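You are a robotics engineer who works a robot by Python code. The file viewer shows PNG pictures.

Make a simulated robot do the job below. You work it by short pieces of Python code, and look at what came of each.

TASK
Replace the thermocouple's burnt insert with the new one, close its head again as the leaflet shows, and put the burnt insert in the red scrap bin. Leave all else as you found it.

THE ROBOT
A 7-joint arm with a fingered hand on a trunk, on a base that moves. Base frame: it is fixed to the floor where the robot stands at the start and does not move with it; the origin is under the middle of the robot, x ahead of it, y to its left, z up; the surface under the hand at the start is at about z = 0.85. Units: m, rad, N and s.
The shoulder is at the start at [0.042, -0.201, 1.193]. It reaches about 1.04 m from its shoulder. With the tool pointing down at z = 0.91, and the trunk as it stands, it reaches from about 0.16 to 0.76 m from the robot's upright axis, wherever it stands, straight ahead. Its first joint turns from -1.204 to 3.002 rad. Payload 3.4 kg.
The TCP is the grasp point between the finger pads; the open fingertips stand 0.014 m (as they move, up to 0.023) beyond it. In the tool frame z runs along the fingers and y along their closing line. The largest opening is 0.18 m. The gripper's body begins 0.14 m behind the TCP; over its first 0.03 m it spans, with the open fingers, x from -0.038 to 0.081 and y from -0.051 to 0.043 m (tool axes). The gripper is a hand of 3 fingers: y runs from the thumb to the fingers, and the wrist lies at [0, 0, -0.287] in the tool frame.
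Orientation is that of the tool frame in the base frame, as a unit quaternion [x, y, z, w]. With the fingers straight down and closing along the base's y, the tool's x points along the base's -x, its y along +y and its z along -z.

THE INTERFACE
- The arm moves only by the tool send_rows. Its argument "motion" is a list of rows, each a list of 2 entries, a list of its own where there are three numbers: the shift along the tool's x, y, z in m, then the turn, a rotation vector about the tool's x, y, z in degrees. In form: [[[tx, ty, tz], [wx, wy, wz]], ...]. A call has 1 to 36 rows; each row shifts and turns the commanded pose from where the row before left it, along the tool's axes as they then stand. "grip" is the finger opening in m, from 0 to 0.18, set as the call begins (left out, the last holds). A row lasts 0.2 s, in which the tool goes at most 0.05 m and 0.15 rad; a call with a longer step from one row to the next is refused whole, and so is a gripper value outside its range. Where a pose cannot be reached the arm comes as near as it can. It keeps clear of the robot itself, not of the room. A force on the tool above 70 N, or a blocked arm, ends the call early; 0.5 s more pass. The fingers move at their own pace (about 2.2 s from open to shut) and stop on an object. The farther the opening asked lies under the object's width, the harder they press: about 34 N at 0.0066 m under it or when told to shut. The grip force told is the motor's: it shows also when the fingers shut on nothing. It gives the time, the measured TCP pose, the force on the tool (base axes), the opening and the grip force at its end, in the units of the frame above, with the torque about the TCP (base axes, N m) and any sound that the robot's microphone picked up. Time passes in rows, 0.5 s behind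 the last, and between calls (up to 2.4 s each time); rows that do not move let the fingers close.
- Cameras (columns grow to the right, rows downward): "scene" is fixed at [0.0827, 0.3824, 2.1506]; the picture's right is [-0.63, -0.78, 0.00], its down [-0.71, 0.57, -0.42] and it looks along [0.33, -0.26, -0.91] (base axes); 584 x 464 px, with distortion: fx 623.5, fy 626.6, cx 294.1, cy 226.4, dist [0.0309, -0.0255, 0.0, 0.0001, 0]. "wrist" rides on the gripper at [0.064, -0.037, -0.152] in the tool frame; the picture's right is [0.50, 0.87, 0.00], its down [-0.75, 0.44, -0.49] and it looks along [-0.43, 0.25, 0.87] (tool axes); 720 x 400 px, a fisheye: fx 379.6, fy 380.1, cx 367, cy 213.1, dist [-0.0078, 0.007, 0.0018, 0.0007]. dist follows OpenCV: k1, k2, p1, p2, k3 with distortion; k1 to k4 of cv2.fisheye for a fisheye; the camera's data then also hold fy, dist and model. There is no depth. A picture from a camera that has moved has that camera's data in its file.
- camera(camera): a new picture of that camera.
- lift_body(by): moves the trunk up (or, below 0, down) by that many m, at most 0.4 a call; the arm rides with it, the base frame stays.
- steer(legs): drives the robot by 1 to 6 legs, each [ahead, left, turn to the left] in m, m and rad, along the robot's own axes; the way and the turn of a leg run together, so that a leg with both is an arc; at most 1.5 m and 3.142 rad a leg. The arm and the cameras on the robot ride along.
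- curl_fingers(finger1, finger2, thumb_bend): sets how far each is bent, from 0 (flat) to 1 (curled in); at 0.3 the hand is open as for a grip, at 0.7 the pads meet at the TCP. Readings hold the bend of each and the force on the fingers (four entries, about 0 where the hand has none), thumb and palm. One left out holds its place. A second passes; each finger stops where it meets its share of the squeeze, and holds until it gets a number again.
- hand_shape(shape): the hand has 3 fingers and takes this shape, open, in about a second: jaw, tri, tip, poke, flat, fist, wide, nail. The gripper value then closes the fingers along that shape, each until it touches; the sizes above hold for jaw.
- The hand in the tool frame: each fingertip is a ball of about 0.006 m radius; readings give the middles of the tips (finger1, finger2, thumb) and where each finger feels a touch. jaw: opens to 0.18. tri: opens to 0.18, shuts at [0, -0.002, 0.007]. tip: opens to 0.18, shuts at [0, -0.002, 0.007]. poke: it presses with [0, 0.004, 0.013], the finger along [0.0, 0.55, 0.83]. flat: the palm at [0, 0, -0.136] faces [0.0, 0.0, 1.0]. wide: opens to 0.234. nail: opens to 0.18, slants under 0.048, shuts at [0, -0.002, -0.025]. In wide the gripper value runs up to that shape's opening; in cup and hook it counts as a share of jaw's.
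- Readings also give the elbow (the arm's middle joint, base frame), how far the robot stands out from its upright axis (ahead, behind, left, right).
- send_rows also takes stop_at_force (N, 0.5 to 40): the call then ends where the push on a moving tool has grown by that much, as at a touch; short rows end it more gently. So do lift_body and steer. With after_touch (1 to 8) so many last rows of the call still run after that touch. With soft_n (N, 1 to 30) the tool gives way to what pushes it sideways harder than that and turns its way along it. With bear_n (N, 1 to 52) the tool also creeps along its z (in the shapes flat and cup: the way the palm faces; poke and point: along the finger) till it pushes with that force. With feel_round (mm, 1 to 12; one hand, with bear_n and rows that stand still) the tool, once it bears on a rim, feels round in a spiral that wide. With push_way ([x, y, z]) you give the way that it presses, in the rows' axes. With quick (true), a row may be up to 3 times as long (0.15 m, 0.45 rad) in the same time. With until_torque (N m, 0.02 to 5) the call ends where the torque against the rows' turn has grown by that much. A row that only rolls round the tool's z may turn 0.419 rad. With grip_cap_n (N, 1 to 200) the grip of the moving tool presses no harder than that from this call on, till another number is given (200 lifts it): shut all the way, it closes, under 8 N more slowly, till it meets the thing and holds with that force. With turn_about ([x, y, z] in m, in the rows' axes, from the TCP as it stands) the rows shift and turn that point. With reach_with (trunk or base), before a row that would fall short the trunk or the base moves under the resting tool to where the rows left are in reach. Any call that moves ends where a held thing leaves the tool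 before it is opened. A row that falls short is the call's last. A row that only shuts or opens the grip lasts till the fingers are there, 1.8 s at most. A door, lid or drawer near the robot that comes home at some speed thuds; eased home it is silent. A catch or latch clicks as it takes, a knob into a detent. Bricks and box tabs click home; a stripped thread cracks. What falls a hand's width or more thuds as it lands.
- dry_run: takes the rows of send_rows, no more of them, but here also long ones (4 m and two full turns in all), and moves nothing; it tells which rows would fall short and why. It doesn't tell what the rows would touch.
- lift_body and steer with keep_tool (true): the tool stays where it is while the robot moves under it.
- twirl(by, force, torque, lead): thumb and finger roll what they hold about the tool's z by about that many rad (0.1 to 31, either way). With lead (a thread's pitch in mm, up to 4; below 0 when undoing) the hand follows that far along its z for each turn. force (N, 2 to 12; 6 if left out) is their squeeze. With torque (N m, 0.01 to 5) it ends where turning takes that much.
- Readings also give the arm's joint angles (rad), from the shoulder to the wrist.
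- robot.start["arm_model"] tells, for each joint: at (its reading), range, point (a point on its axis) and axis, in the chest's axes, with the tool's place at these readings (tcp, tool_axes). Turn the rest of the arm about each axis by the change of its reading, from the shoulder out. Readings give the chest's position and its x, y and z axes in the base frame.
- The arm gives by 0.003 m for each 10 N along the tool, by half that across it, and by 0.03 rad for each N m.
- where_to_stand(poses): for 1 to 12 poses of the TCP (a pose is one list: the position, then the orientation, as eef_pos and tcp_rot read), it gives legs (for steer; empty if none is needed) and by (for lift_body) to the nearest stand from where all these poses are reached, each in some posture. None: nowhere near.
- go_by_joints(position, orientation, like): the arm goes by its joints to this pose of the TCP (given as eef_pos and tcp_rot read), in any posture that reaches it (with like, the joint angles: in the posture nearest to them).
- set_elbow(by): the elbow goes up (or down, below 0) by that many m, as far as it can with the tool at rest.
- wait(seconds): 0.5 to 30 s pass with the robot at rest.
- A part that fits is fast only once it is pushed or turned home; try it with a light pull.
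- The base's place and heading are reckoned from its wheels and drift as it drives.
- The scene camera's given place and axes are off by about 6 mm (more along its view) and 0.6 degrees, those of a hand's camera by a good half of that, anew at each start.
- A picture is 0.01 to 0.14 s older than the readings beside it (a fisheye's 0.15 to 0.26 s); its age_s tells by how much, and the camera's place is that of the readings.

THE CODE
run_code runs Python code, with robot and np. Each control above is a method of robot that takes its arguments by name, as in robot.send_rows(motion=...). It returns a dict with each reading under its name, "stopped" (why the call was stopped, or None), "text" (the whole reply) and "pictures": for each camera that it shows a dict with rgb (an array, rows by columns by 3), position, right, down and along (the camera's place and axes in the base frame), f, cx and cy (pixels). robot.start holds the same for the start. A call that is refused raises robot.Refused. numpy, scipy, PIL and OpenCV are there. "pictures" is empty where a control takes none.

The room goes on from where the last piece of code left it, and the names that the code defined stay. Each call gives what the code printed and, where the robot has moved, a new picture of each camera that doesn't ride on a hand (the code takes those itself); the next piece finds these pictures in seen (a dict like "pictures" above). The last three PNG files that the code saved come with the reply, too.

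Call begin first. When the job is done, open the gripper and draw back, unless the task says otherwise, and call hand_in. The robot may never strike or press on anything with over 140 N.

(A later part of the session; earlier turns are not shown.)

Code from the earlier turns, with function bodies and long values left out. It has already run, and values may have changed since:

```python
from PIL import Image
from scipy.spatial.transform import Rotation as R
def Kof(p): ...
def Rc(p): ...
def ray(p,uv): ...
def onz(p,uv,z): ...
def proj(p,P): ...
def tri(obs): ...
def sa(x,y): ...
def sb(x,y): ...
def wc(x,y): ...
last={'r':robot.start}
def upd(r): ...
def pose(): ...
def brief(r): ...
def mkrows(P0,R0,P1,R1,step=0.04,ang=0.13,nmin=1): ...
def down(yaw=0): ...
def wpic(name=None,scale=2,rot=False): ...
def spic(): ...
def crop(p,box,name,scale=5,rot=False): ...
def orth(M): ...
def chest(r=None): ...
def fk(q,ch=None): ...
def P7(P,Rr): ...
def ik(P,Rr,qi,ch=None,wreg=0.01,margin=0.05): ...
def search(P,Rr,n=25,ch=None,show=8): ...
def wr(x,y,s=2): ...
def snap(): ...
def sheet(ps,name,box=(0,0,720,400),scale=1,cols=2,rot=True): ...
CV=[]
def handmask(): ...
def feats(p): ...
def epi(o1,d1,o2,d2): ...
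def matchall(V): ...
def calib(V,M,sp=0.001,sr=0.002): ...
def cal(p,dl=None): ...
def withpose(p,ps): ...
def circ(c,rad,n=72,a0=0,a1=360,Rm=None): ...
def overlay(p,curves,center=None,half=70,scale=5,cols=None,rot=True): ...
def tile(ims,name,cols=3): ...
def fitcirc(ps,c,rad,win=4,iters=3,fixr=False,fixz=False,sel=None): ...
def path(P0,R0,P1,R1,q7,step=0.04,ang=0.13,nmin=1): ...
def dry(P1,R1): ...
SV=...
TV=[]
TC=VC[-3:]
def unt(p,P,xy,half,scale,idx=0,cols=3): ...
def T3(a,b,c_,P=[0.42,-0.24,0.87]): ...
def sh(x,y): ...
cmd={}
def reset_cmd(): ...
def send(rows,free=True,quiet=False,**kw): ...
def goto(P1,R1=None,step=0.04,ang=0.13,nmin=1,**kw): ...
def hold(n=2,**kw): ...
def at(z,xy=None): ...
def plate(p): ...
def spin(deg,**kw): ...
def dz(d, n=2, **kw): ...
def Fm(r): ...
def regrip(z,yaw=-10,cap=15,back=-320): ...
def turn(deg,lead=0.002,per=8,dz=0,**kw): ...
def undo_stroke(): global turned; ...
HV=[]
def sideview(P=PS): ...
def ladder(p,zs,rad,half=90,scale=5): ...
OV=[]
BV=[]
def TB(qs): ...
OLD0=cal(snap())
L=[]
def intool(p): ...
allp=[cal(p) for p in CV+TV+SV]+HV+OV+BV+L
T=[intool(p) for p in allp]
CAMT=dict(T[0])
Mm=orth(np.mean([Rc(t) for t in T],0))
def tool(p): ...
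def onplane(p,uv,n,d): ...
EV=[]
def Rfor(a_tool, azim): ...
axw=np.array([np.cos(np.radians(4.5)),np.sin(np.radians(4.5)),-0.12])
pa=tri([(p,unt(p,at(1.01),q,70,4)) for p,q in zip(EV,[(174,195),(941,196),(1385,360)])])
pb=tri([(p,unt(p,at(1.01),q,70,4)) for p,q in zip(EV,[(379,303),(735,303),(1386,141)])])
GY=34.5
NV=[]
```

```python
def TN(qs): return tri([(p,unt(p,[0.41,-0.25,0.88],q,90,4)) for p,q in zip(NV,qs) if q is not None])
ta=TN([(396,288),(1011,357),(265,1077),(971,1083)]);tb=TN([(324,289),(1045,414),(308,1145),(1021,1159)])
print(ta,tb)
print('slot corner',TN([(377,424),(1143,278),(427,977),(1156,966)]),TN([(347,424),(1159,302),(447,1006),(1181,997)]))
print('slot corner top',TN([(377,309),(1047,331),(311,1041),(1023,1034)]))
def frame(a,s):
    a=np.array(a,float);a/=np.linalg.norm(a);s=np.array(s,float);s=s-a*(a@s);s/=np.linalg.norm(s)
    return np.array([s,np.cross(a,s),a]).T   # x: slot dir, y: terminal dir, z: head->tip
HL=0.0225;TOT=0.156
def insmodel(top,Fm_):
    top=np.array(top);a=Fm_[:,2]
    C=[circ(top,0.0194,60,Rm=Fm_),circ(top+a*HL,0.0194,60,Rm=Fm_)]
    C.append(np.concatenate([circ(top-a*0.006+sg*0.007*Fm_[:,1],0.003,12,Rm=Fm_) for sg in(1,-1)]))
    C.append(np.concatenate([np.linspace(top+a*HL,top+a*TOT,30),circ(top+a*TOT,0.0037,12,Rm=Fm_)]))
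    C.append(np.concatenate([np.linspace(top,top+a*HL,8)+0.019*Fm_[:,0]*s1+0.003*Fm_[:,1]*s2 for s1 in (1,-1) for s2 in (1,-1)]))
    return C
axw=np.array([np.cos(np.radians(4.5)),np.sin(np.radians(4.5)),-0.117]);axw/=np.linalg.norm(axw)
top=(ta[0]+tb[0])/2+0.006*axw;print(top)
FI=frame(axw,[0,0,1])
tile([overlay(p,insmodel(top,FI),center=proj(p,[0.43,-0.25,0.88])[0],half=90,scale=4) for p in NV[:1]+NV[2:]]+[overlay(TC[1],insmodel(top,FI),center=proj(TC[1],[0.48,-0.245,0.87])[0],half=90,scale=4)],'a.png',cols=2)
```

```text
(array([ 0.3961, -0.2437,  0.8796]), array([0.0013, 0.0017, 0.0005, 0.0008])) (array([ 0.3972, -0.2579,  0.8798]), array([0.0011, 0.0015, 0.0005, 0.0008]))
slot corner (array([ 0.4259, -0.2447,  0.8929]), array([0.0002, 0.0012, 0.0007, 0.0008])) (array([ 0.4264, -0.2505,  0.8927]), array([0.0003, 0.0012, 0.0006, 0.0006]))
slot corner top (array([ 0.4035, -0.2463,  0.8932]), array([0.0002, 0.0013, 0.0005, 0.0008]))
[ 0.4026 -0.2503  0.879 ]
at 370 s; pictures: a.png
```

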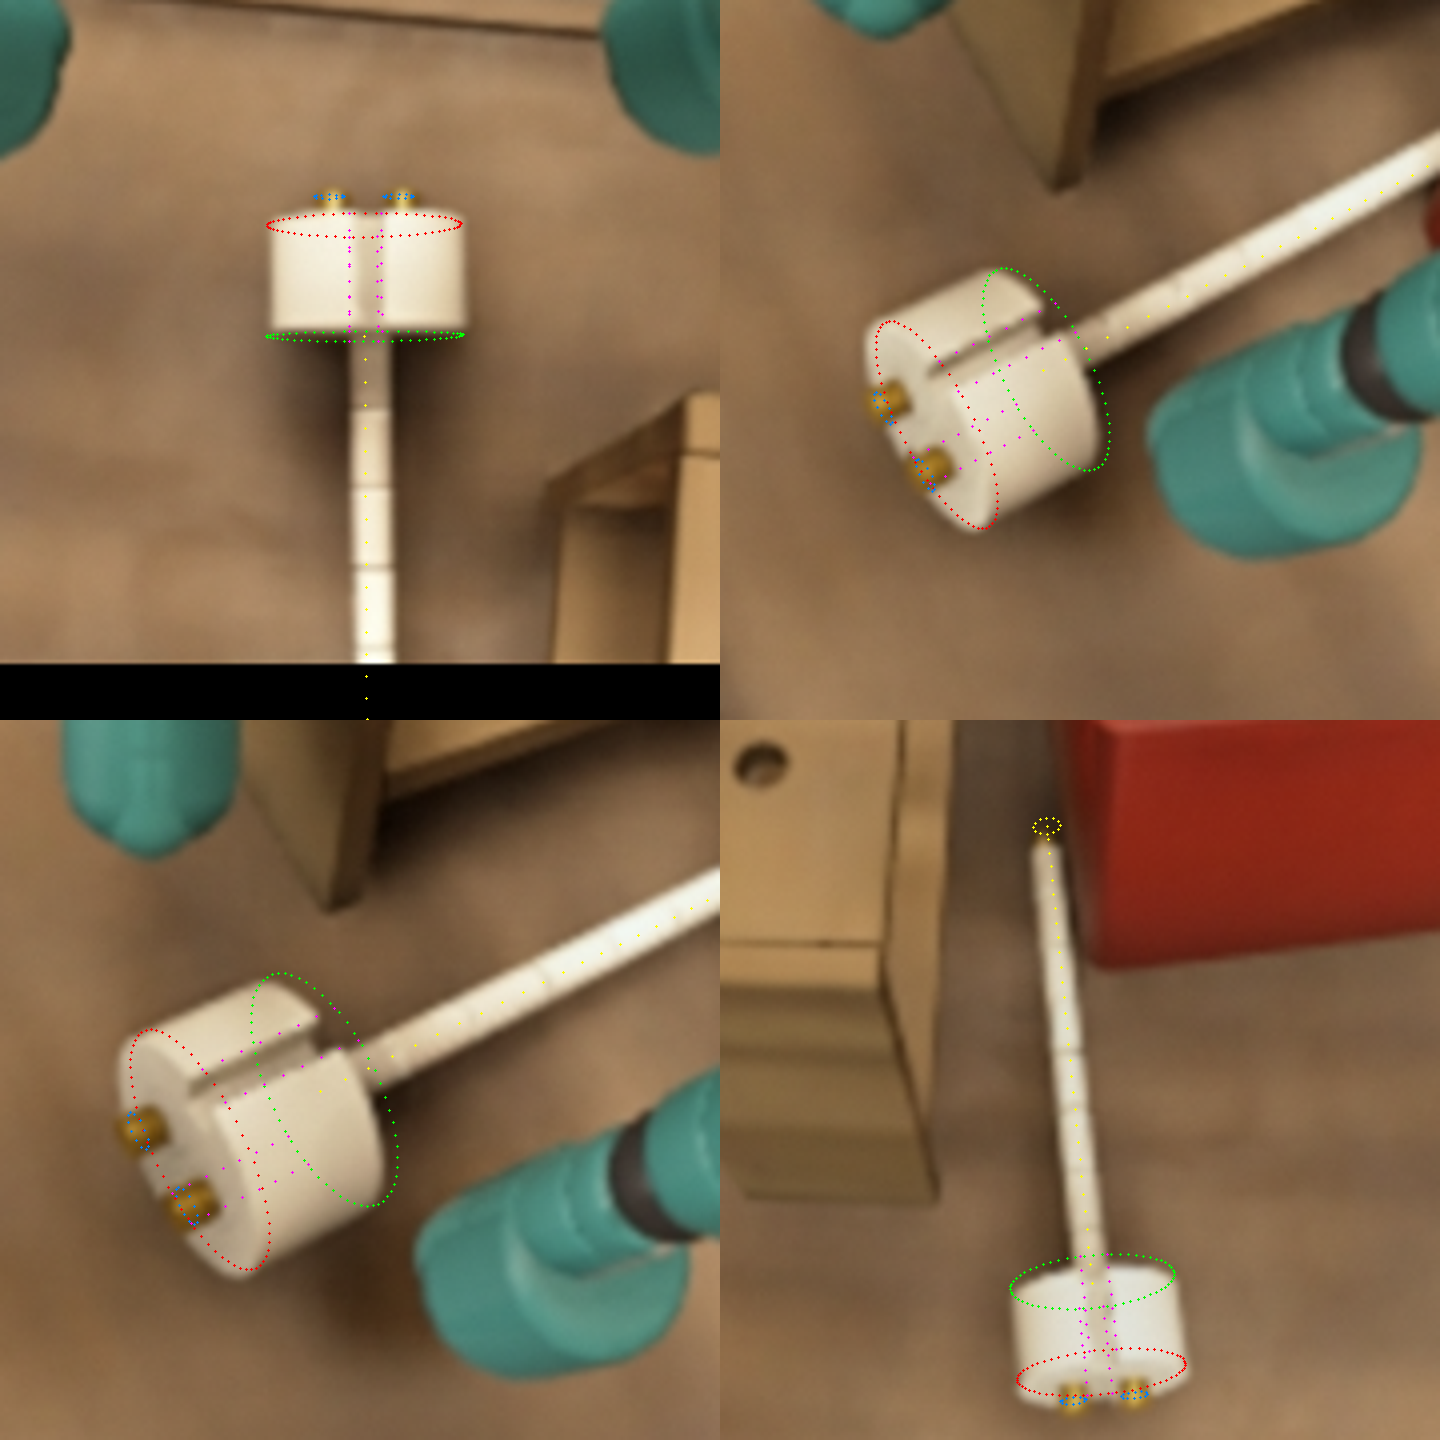

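```python
GY=35
G=np.array([0.4035,-0.2497,0.8845])
goto([0.40,-0.2505,0.92],down(GY),grip=0.06)
r=goto(G,down(GY),step=0.005,stop_at_force=3)
B1=cal(snap())
top=np.array([0.401,-0.250,0.878]);axw=np.array([np.cos(np.radians(5)),np.sin(np.radians(5)),-0.117]);FI=frame(axw,[0,0,1])
tile([overlay(B1,insmodel(top,FI),center=(355,190),half=120,scale=4)],'a.png')
```

```text
t=370.9 pos [ 0.4009 -0.251   0.9198] z [ 0.0025 -0.0013 -1.    ] y [-0.5723  0.82   -0.0025] F [-0.2, 0.0, -0.4] T [-0.01, -0.03, -0.01] w 0.0583 gf 0.0 stop None
   innov mm [ 0.9 -0.5 -0.2] mrad [-1.3 -2.5 -1.5] q7 1.271
t=372.9 pos [ 0.4043 -0.2505  0.8839] z [ 0.0025 -0.0013 -1.    ] y [-0.5723  0.82   -0.0025] F [0.1, 0.3, 0.4] T [0.0, -0.01, -0.01] w 0.061 gf 0.0 stop None
   innov mm [ 0.8 -0.8 -0.6] mrad [-1.3 -2.5 -1.5] q7 1.267
at 373 s; pictures: scene, a.png
```

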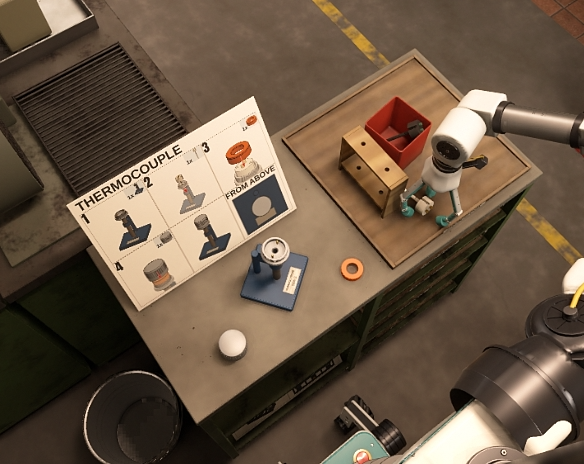

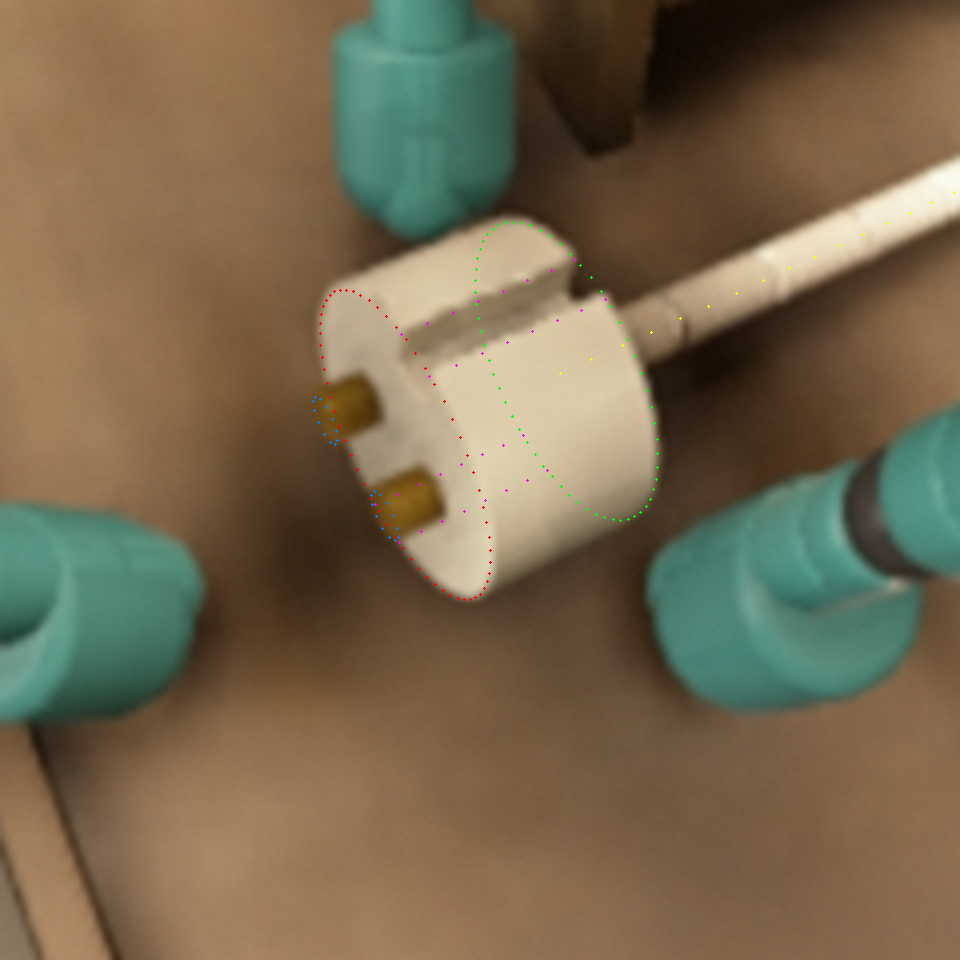

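```python
r=hold(6,grip=0.0,grip_cap_n=7);print(r['text'])
B1=cal(snap());print(B1['r']['finger forces'],B1['r'].get('touch'))
tile([overlay(B1,insmodel(top,FI),center=(355,190),half=120,scale=4)],'a.png')
```

```text
t=375.9 pos [ 0.4042 -0.2505  0.8839] z [ 0.0025 -0.0013 -1.    ] y [-0.5723  0.82   -0.0025] F [-1.1, 0.0, -0.2] T [-0.01, 0.01, -0.04] w 0.0377 gf 3.4 stop None
   innov mm [ 0.5 -0.6 -0.5] mrad [-1.  -1.9 -1.1] q7 1.267
clock: 375.9
eef_pos: [0.4042, -0.2505, 0.8839]
tcp_rot: [-0.3, 0.954, -0.001, 0.001]
ft_force: [-1.1, 0.0, -0.2]
mean force: [-0.04, -0.27, 0.15]
ft_torque: [-0.01, 0.01, -0.04]
gripper_width: 0.0377
grip_force: 3.4
shape: tip
bend: [0.68, 0.6, 0.6]
finger forces: [0.4, 0.1, 0.0, 0.1, 0.1, 0.0]
fingertips: [[0.0092, 0.0044, 0.0067], [-0.0259, 0.0149, 0.0068], [-0.0006, -0.0289, 0.0072]]
touch: [[0.0076, 0.0016, 0.0048], -, -]
joint angles: [0.932, 1.37, -1.41, 1.644, -1.751, 1.117, 1.267]
elbow: [0.1088, -0.3692, 1.3354]
joints allow a turn about the tool's z of: [1.745, -4.189]
trunk travel left (down, up): [-0.502, 0.04]
robot x, y, heading: [-0.0001, 0.2009, 0.001]
stands out: [0.476, 0.269, 0.265, 0.645]
chest position: [0.0027, 0.1941, 1.3954]
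chest axes: [[1.0, -0.0012, -0.0028], [0.0012, 1.0, 0.0062], [0.0028, -0.0062, 1.0]]
[2.6, 3.1, 0.0, 0.0, 3.2, 0.0] [[0.0055, 0.0039, 0.0039], [-0.0221, 0.0099, 0.0071], [-0.0021, -0.0222, 0.0078]]
at 376 s; pictures: scene, a.png
```

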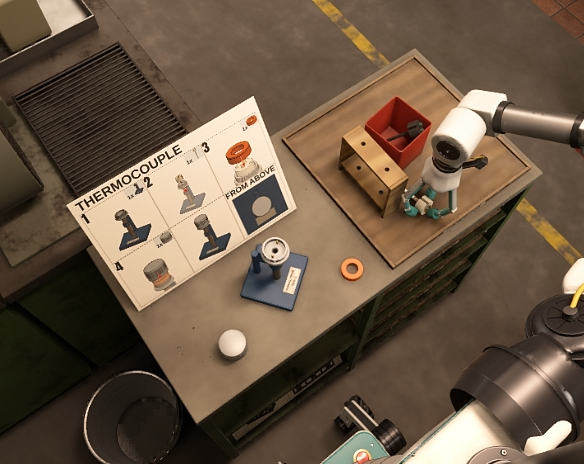

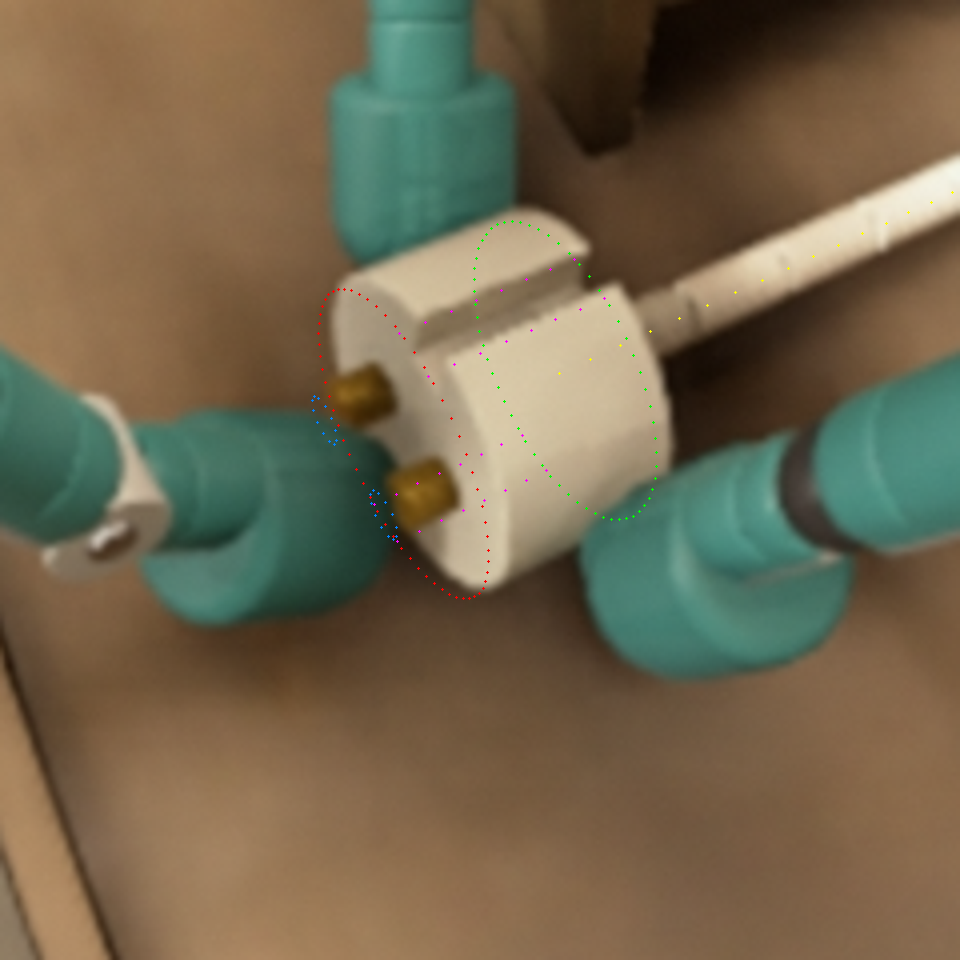

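```python
def fin(r): print(r['finger forces'],r['fingertips'],r.get('touch'))
r=hold(4);fin(r)
r=hold(4,grip=0.0,grip_cap_n=12);fin(r)
B1=cal(snap());fin(B1['r'])
tile([overlay(B1,insmodel(top,FI),center=(355,190),half=120,scale=4)],'a.png')
```

```text
t=377.8 pos [ 0.4043 -0.2505  0.8838] z [ 0.0025 -0.0013 -1.    ] y [-0.5723  0.82   -0.0025] F [-0.5, -0.9, -0.3] T [-0.01, -0.01, 0.01] w 0.0338 gf 6.6 stop None
   innov mm [ 0.6 -0.6 -0.6] mrad [-1.  -1.9 -1.1] q7 1.269
[4.9, 6.0, 0.0, 0.0, 6.2, 0.1] [[0.0071, 0.0047, 0.0059], [-0.0234, 0.0141, 0.0064], [0.0002, -0.0259, 0.0077]] [[0.0057, 0.0024, 0.0035], [-0.021, 0.0109, 0.0067], [-0.0016, -0.0226, 0.0071]]
t=378.8 pos [ 0.4044 -0.2505  0.8839] z [ 0.005  -0.0026 -1.    ] y [-0.5723  0.82   -0.005 ] F [0.1, 0.4, 0.2] T [0.03, -0.07, -0.02] w 0.0329 gf 11.4 stop None
   innov mm [ 0.7 -0.6 -0.5] mrad [-2.3 -4.4 -1.1] q7 1.269
[9.7, 11.7, 0.1, 0.1, 12.1, 0.0] [[0.0049, 0.0039, 0.0056], [-0.0234, 0.0141, 0.0064], [-0.0001, -0.0247, 0.0056]] [[0.0062, 0.0036, 0.003], [-0.0207, 0.0119, 0.007], [-0.0019, -0.0224, 0.0057]]
[9.6, 11.8, 0.0, 0.0, 12.3, 0.0] [[0.0049, 0.0039, 0.0056], [-0.0234, 0.0141, 0.0064], [-0.0001, -0.0247, 0.0056]] [[0.0064, 0.0045, 0.0031], [-0.0207, 0.0105, 0.0067], [-0.0022, -0.0223, 0.0058]]
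at 379 s; pictures: scene, a.png
```

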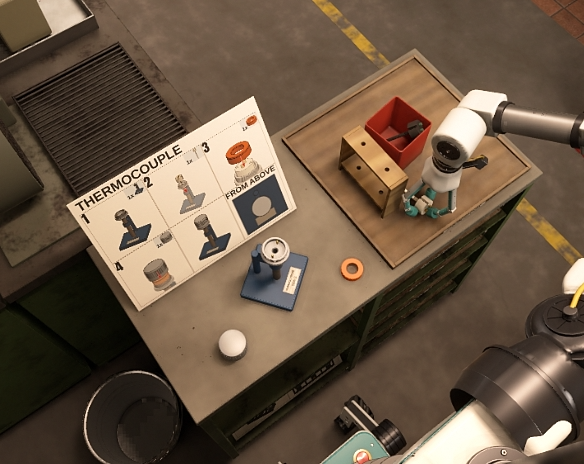

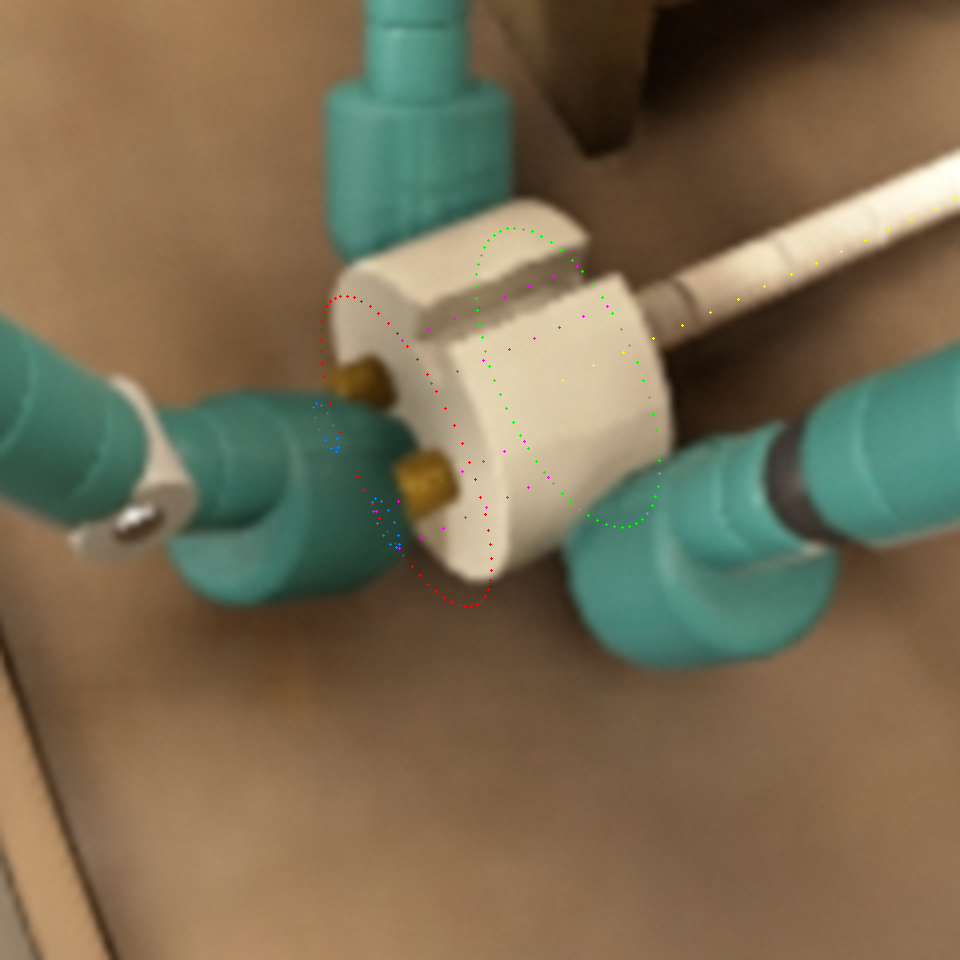

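```python
H0=B1
r=dz([0,0.001,0.012],n=4);fin(r)
H1=cal(snap())
r=dz([-0.01,0.001,0.012],n=4)
r=dz([-0.045,0,0.006],n=6);fin(r)
H2=cal(snap())
sheet([H0,H1,H2],'a.png',cols=2)
```

```text
pos [0.402, -0.2495, 0.8959] cmd [ 0.4037 -0.2489  0.8964] F [-0.09, -0.06, -0.35] T [-0.01, -0.01, 0.0] w 0.0333 None []
[9.3, 12.3, 0.1, 0.0, 13.2, 0.1] [[0.0046, 0.0028, 0.0057], [-0.0243, 0.014, 0.007], [0.0004, -0.0261, 0.0063]] [[0.0042, 0.0025, 0.003], [-0.022, 0.0101, 0.0067], [-0.0024, -0.0229, 0.0055]]
pos [0.3934, -0.2479, 0.9073] cmd [ 0.3937 -0.2479  0.9084] F [0.24, -0.24, -0.5] T [-0.01, 0.0, 0.02] w 0.033 None []
pos [0.3482, -0.2483, 0.9137] cmd [ 0.3487 -0.2479  0.9144] F [0.07, -0.12, -0.94] T [0.01, 0.03, 0.0] w 0.0326 None []
[5.9, 13.0, 0.0, 0.0, 13.6, 0.0] [[0.0049, 0.0025, 0.006], [-0.0231, 0.0129, 0.0069], [-0.0003, -0.0258, 0.0072]] [[0.0035, 0.0024, 0.0047], [-0.0219, 0.0095, 0.0077], [-0.0026, -0.0223, 0.007]]
at 385 s; pictures: scene, a.png
```

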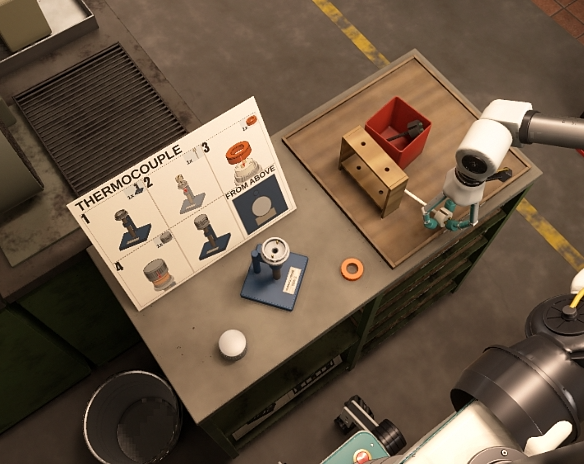

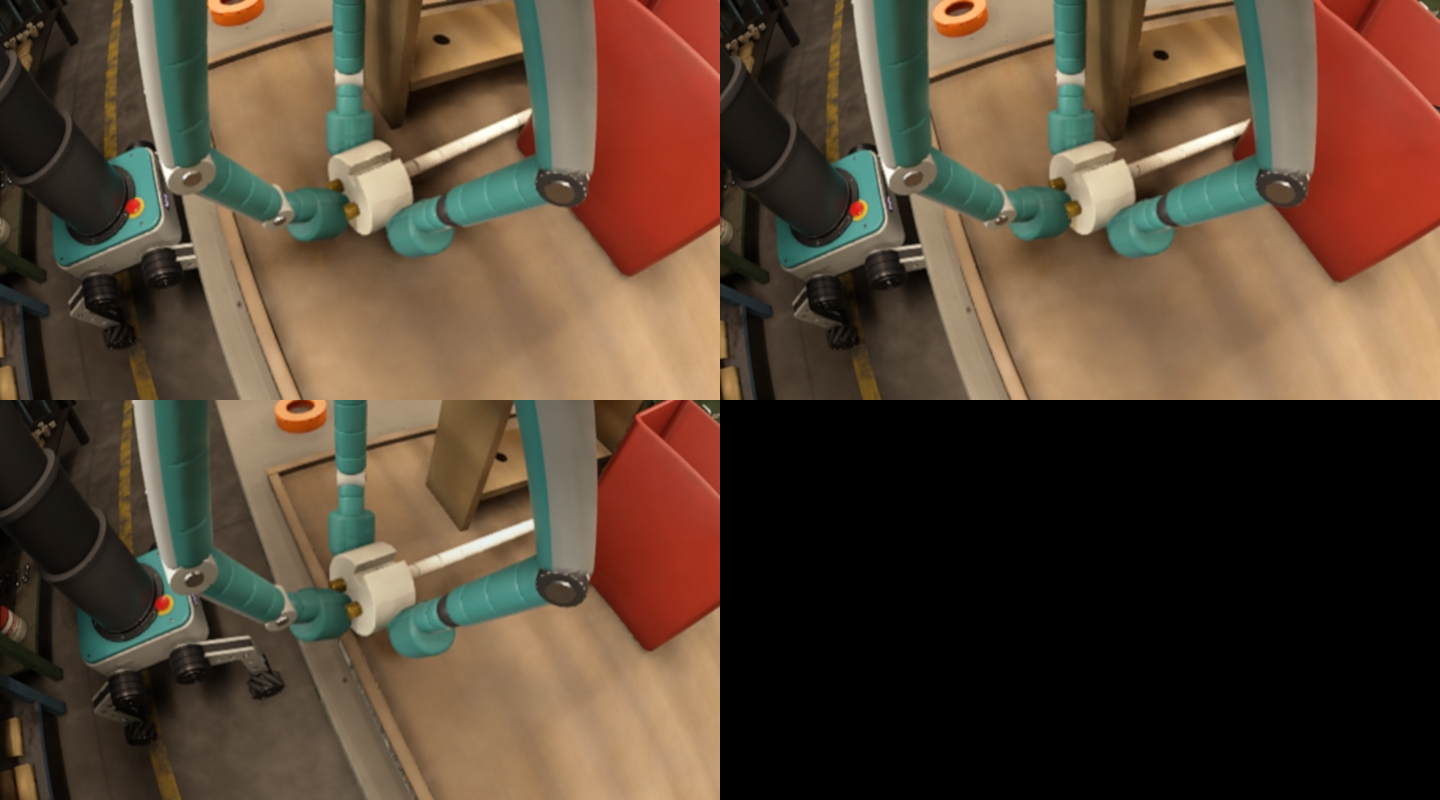

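```python
r=upd(robot.wait(seconds=3));fin(r)
H3=cal(snap());fin(H3['r'])
def timg(p,curves=[[[0,0,0.]]],center=(330,195),half=110,scale=4): return overlay(tool(p),curves,center=center,half=half,scale=scale)
Rg=down(GY).inv()
top_t=Rg.apply(top-G)+np.array([-0.0013,-0.0007,0]);F_t=Rg.as_matrix()@FI
tile([timg(p,insmodel(top_t,F_t)) for p in (H0,H1,H2,H3)],'a.png',cols=2)
print(top_t,F_t)
```

```text
[5.1, 12.9, 0.1, 0.0, 13.8, 0.1] [[0.0043, 0.0029, 0.0068], [-0.0231, 0.0129, 0.0069], [-0.0003, -0.0258, 0.0072]] [[0.005, 0.0017, 0.004], [-0.0206, 0.0092, 0.0063], [-0.0019, -0.0236, 0.0072]]
[5.1, 12.9, 0.1, 0.0, 13.7, 0.0] [[0.0043, 0.0029, 0.0068], [-0.0231, 0.0129, 0.0069], [-0.0003, -0.0258, 0.0072]] [[0.0045, 0.0016, 0.004], [-0.0206, 0.0102, 0.0075], [-0.0021, -0.0224, 0.0076]]
[0.0009 0.0005 0.0065] [[-0.1006  0.5    -0.8602]
 [-0.0581 -0.866  -0.4966]
 [-0.9932 -0.      0.1162]]
at 389 s; pictures: scene, a.png
```

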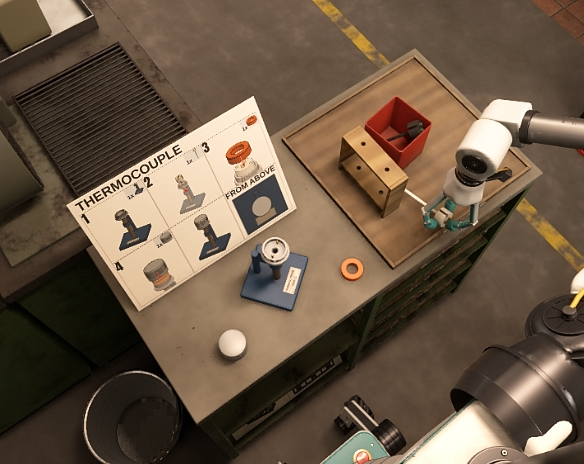

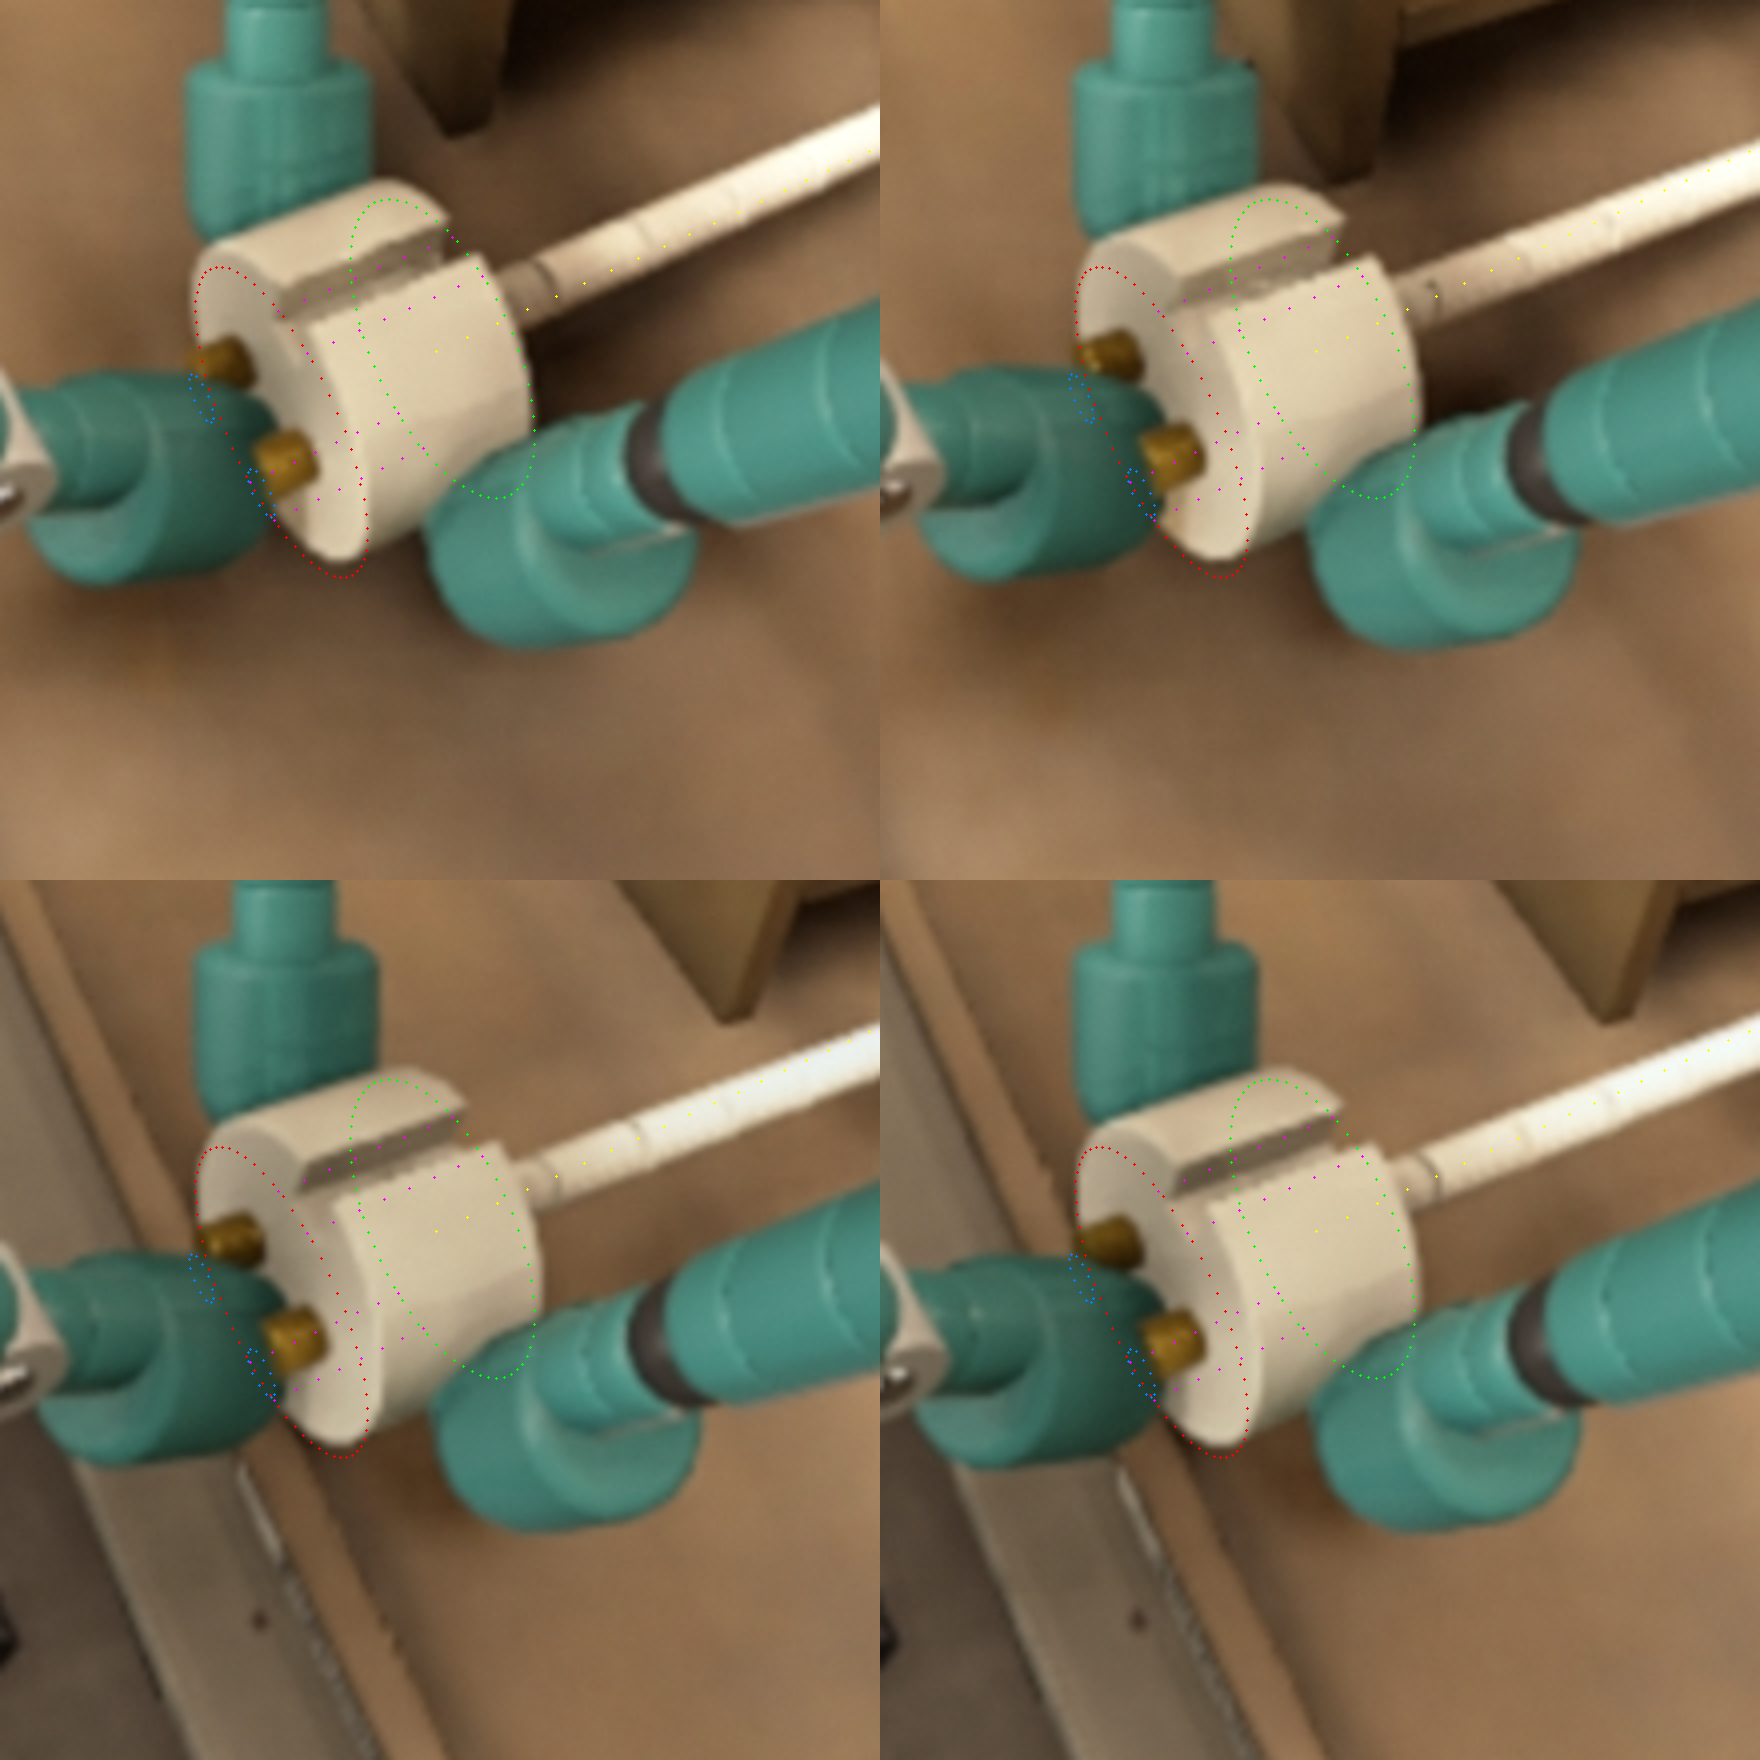

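```python
a_t=np.array([-0.866,-0.5,0.17]);a_t/=np.linalg.norm(a_t)
r=goto([0.355,-0.25,1.06],down(GY),step=0.02,quiet=True);fin(r)
r=goto([0.43,-0.12,1.14],down(GY),step=0.025,quiet=True);fin(r)
AZ=78
Rh=Rfor(a_t,AZ)
ok=dry([0.46,0.0,1.21],Rh)
if ok:
    r=goto([0.46,0.0,1.21],Rh,step=0.02,ang=0.07);fin(r);print(r['joint angles'],r['elbow'])
    H4=cal(snap());sheet([H4],'a.png',scale=2,cols=1)
```

```text
[5.0, 12.9, 0.0, 0.0, 13.7, 0.0] [[0.0043, 0.0029, 0.0068], [-0.0231, 0.0129, 0.0069], [-0.0003, -0.0258, 0.0072]] [[0.0046, 0.0025, 0.0037], [-0.0217, 0.0105, 0.0072], [-0.0021, -0.0231, 0.0083]]
[5.0, 13.1, 0.0, 0.0, 13.7, 0.0] [[0.0043, 0.0029, 0.0068], [-0.0231, 0.0129, 0.0069], [-0.0003, -0.0258, 0.0072]] [[0.0042, 0.0024, 0.0041], [-0.0204, 0.01, 0.0071], [-0.0021, -0.0228, 0.0071]]
would fall short: row 16 (row 16: joint 6, 7 at its end (1 is at the shoulder); short by 0.005 m and 0.157 rad; another posture of the arm reaches the last pose; with reach_with the robot looks for a place from which the rows are in reach)
at 393 s; pictures: scene
```

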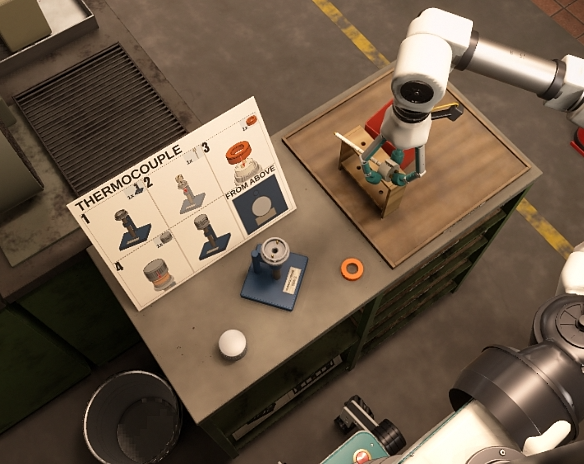

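```python
H5=cal(snap());S5=spic()
crop(S5,(320,110,440,210),'b.png',9)
rows=path(cmd['P'],cmd['R'],[0.46,0.0,1.21],Rh,0,0.02,0.07);print(len(rows))
t=robot.dry_run(motion=rows[:36])['text'];print(t)
```

```text
34
every row is in reach
fingertips at the last pose, as now bent (base frame): [[0.461, 0.007, 1.214], [0.482, 0.0, 1.195], [0.438, 0.009, 1.195]]
at 393 s; pictures: scene, b.png
```

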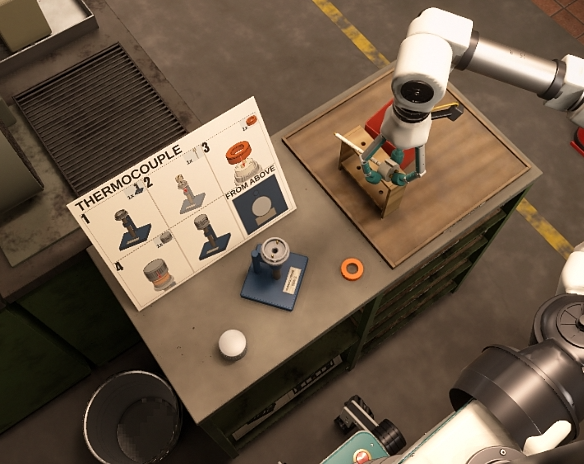

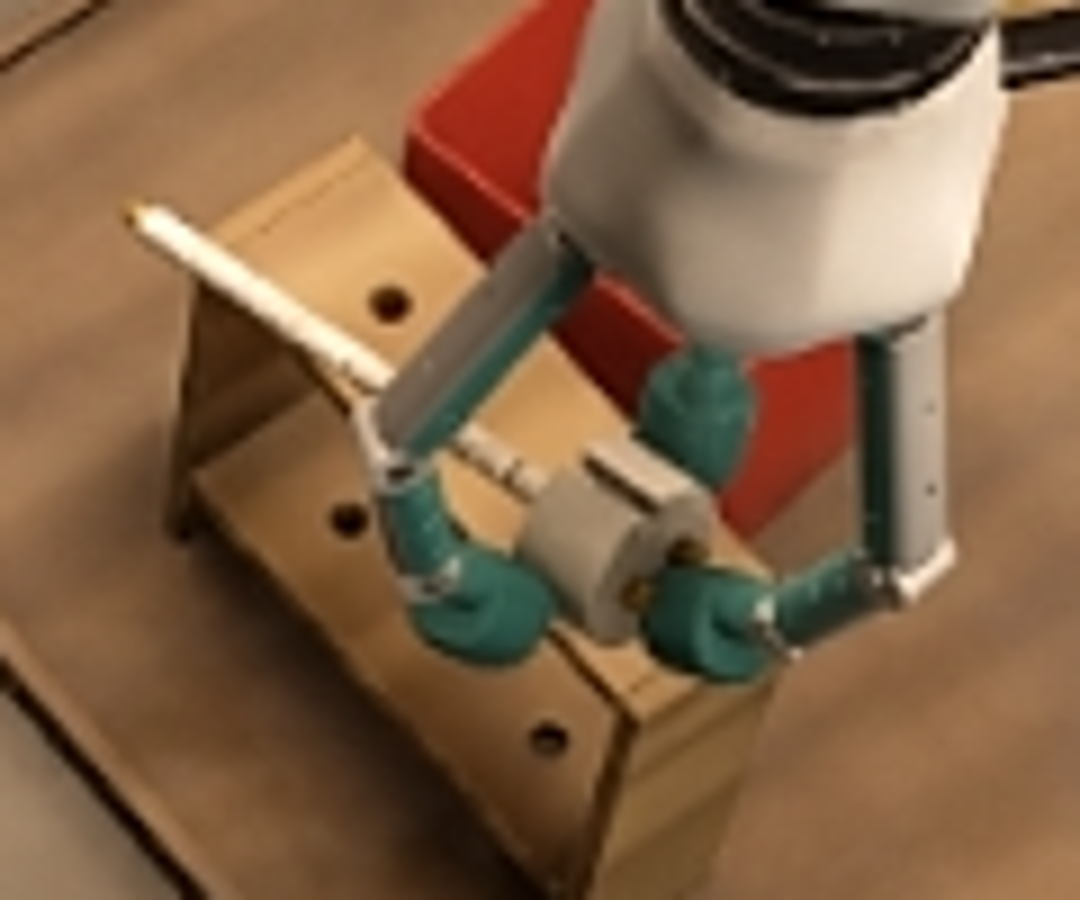

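```python
r=send(rows);fin(r);print(r['joint angles'],r['elbow'])
H6=cal(snap());S6=spic()
sheet([H6],'a.png',scale=2,cols=1)
crop(S6,(250,170,390,290),'b.png',8)
```

```text
t=400.6 pos [ 0.4601 -0.0003  1.2087] z [ 0.205   0.9651 -0.163 ] y [ 0.8638 -0.1001  0.4937] F [-0.6, 0.3, -1.3] T [0.0, 0.0, -0.01] w 0.0327 gf 12.0 stop None
   innov mm [ 0.1 -0.3 -1.3] mrad [ 4.5 -1.4  0.2] q7 2.182
[4.4, 13.1, 0.0, 0.0, 13.8, 0.0] [[0.0035, 0.0031, 0.0054], [-0.0231, 0.0129, 0.0069], [-0.0003, -0.0258, 0.0072]] [[0.0031, 0.0023, 0.0038], [-0.0211, 0.0093, 0.0068], [-0.0016, -0.0233, 0.0069]]
[0.74, 1.491, -1.234, 1.887, -0.099, 0.918, 2.182] [0.0703, -0.3763, 1.3574]
at 401 s; pictures: scene, a.png, b.png
```

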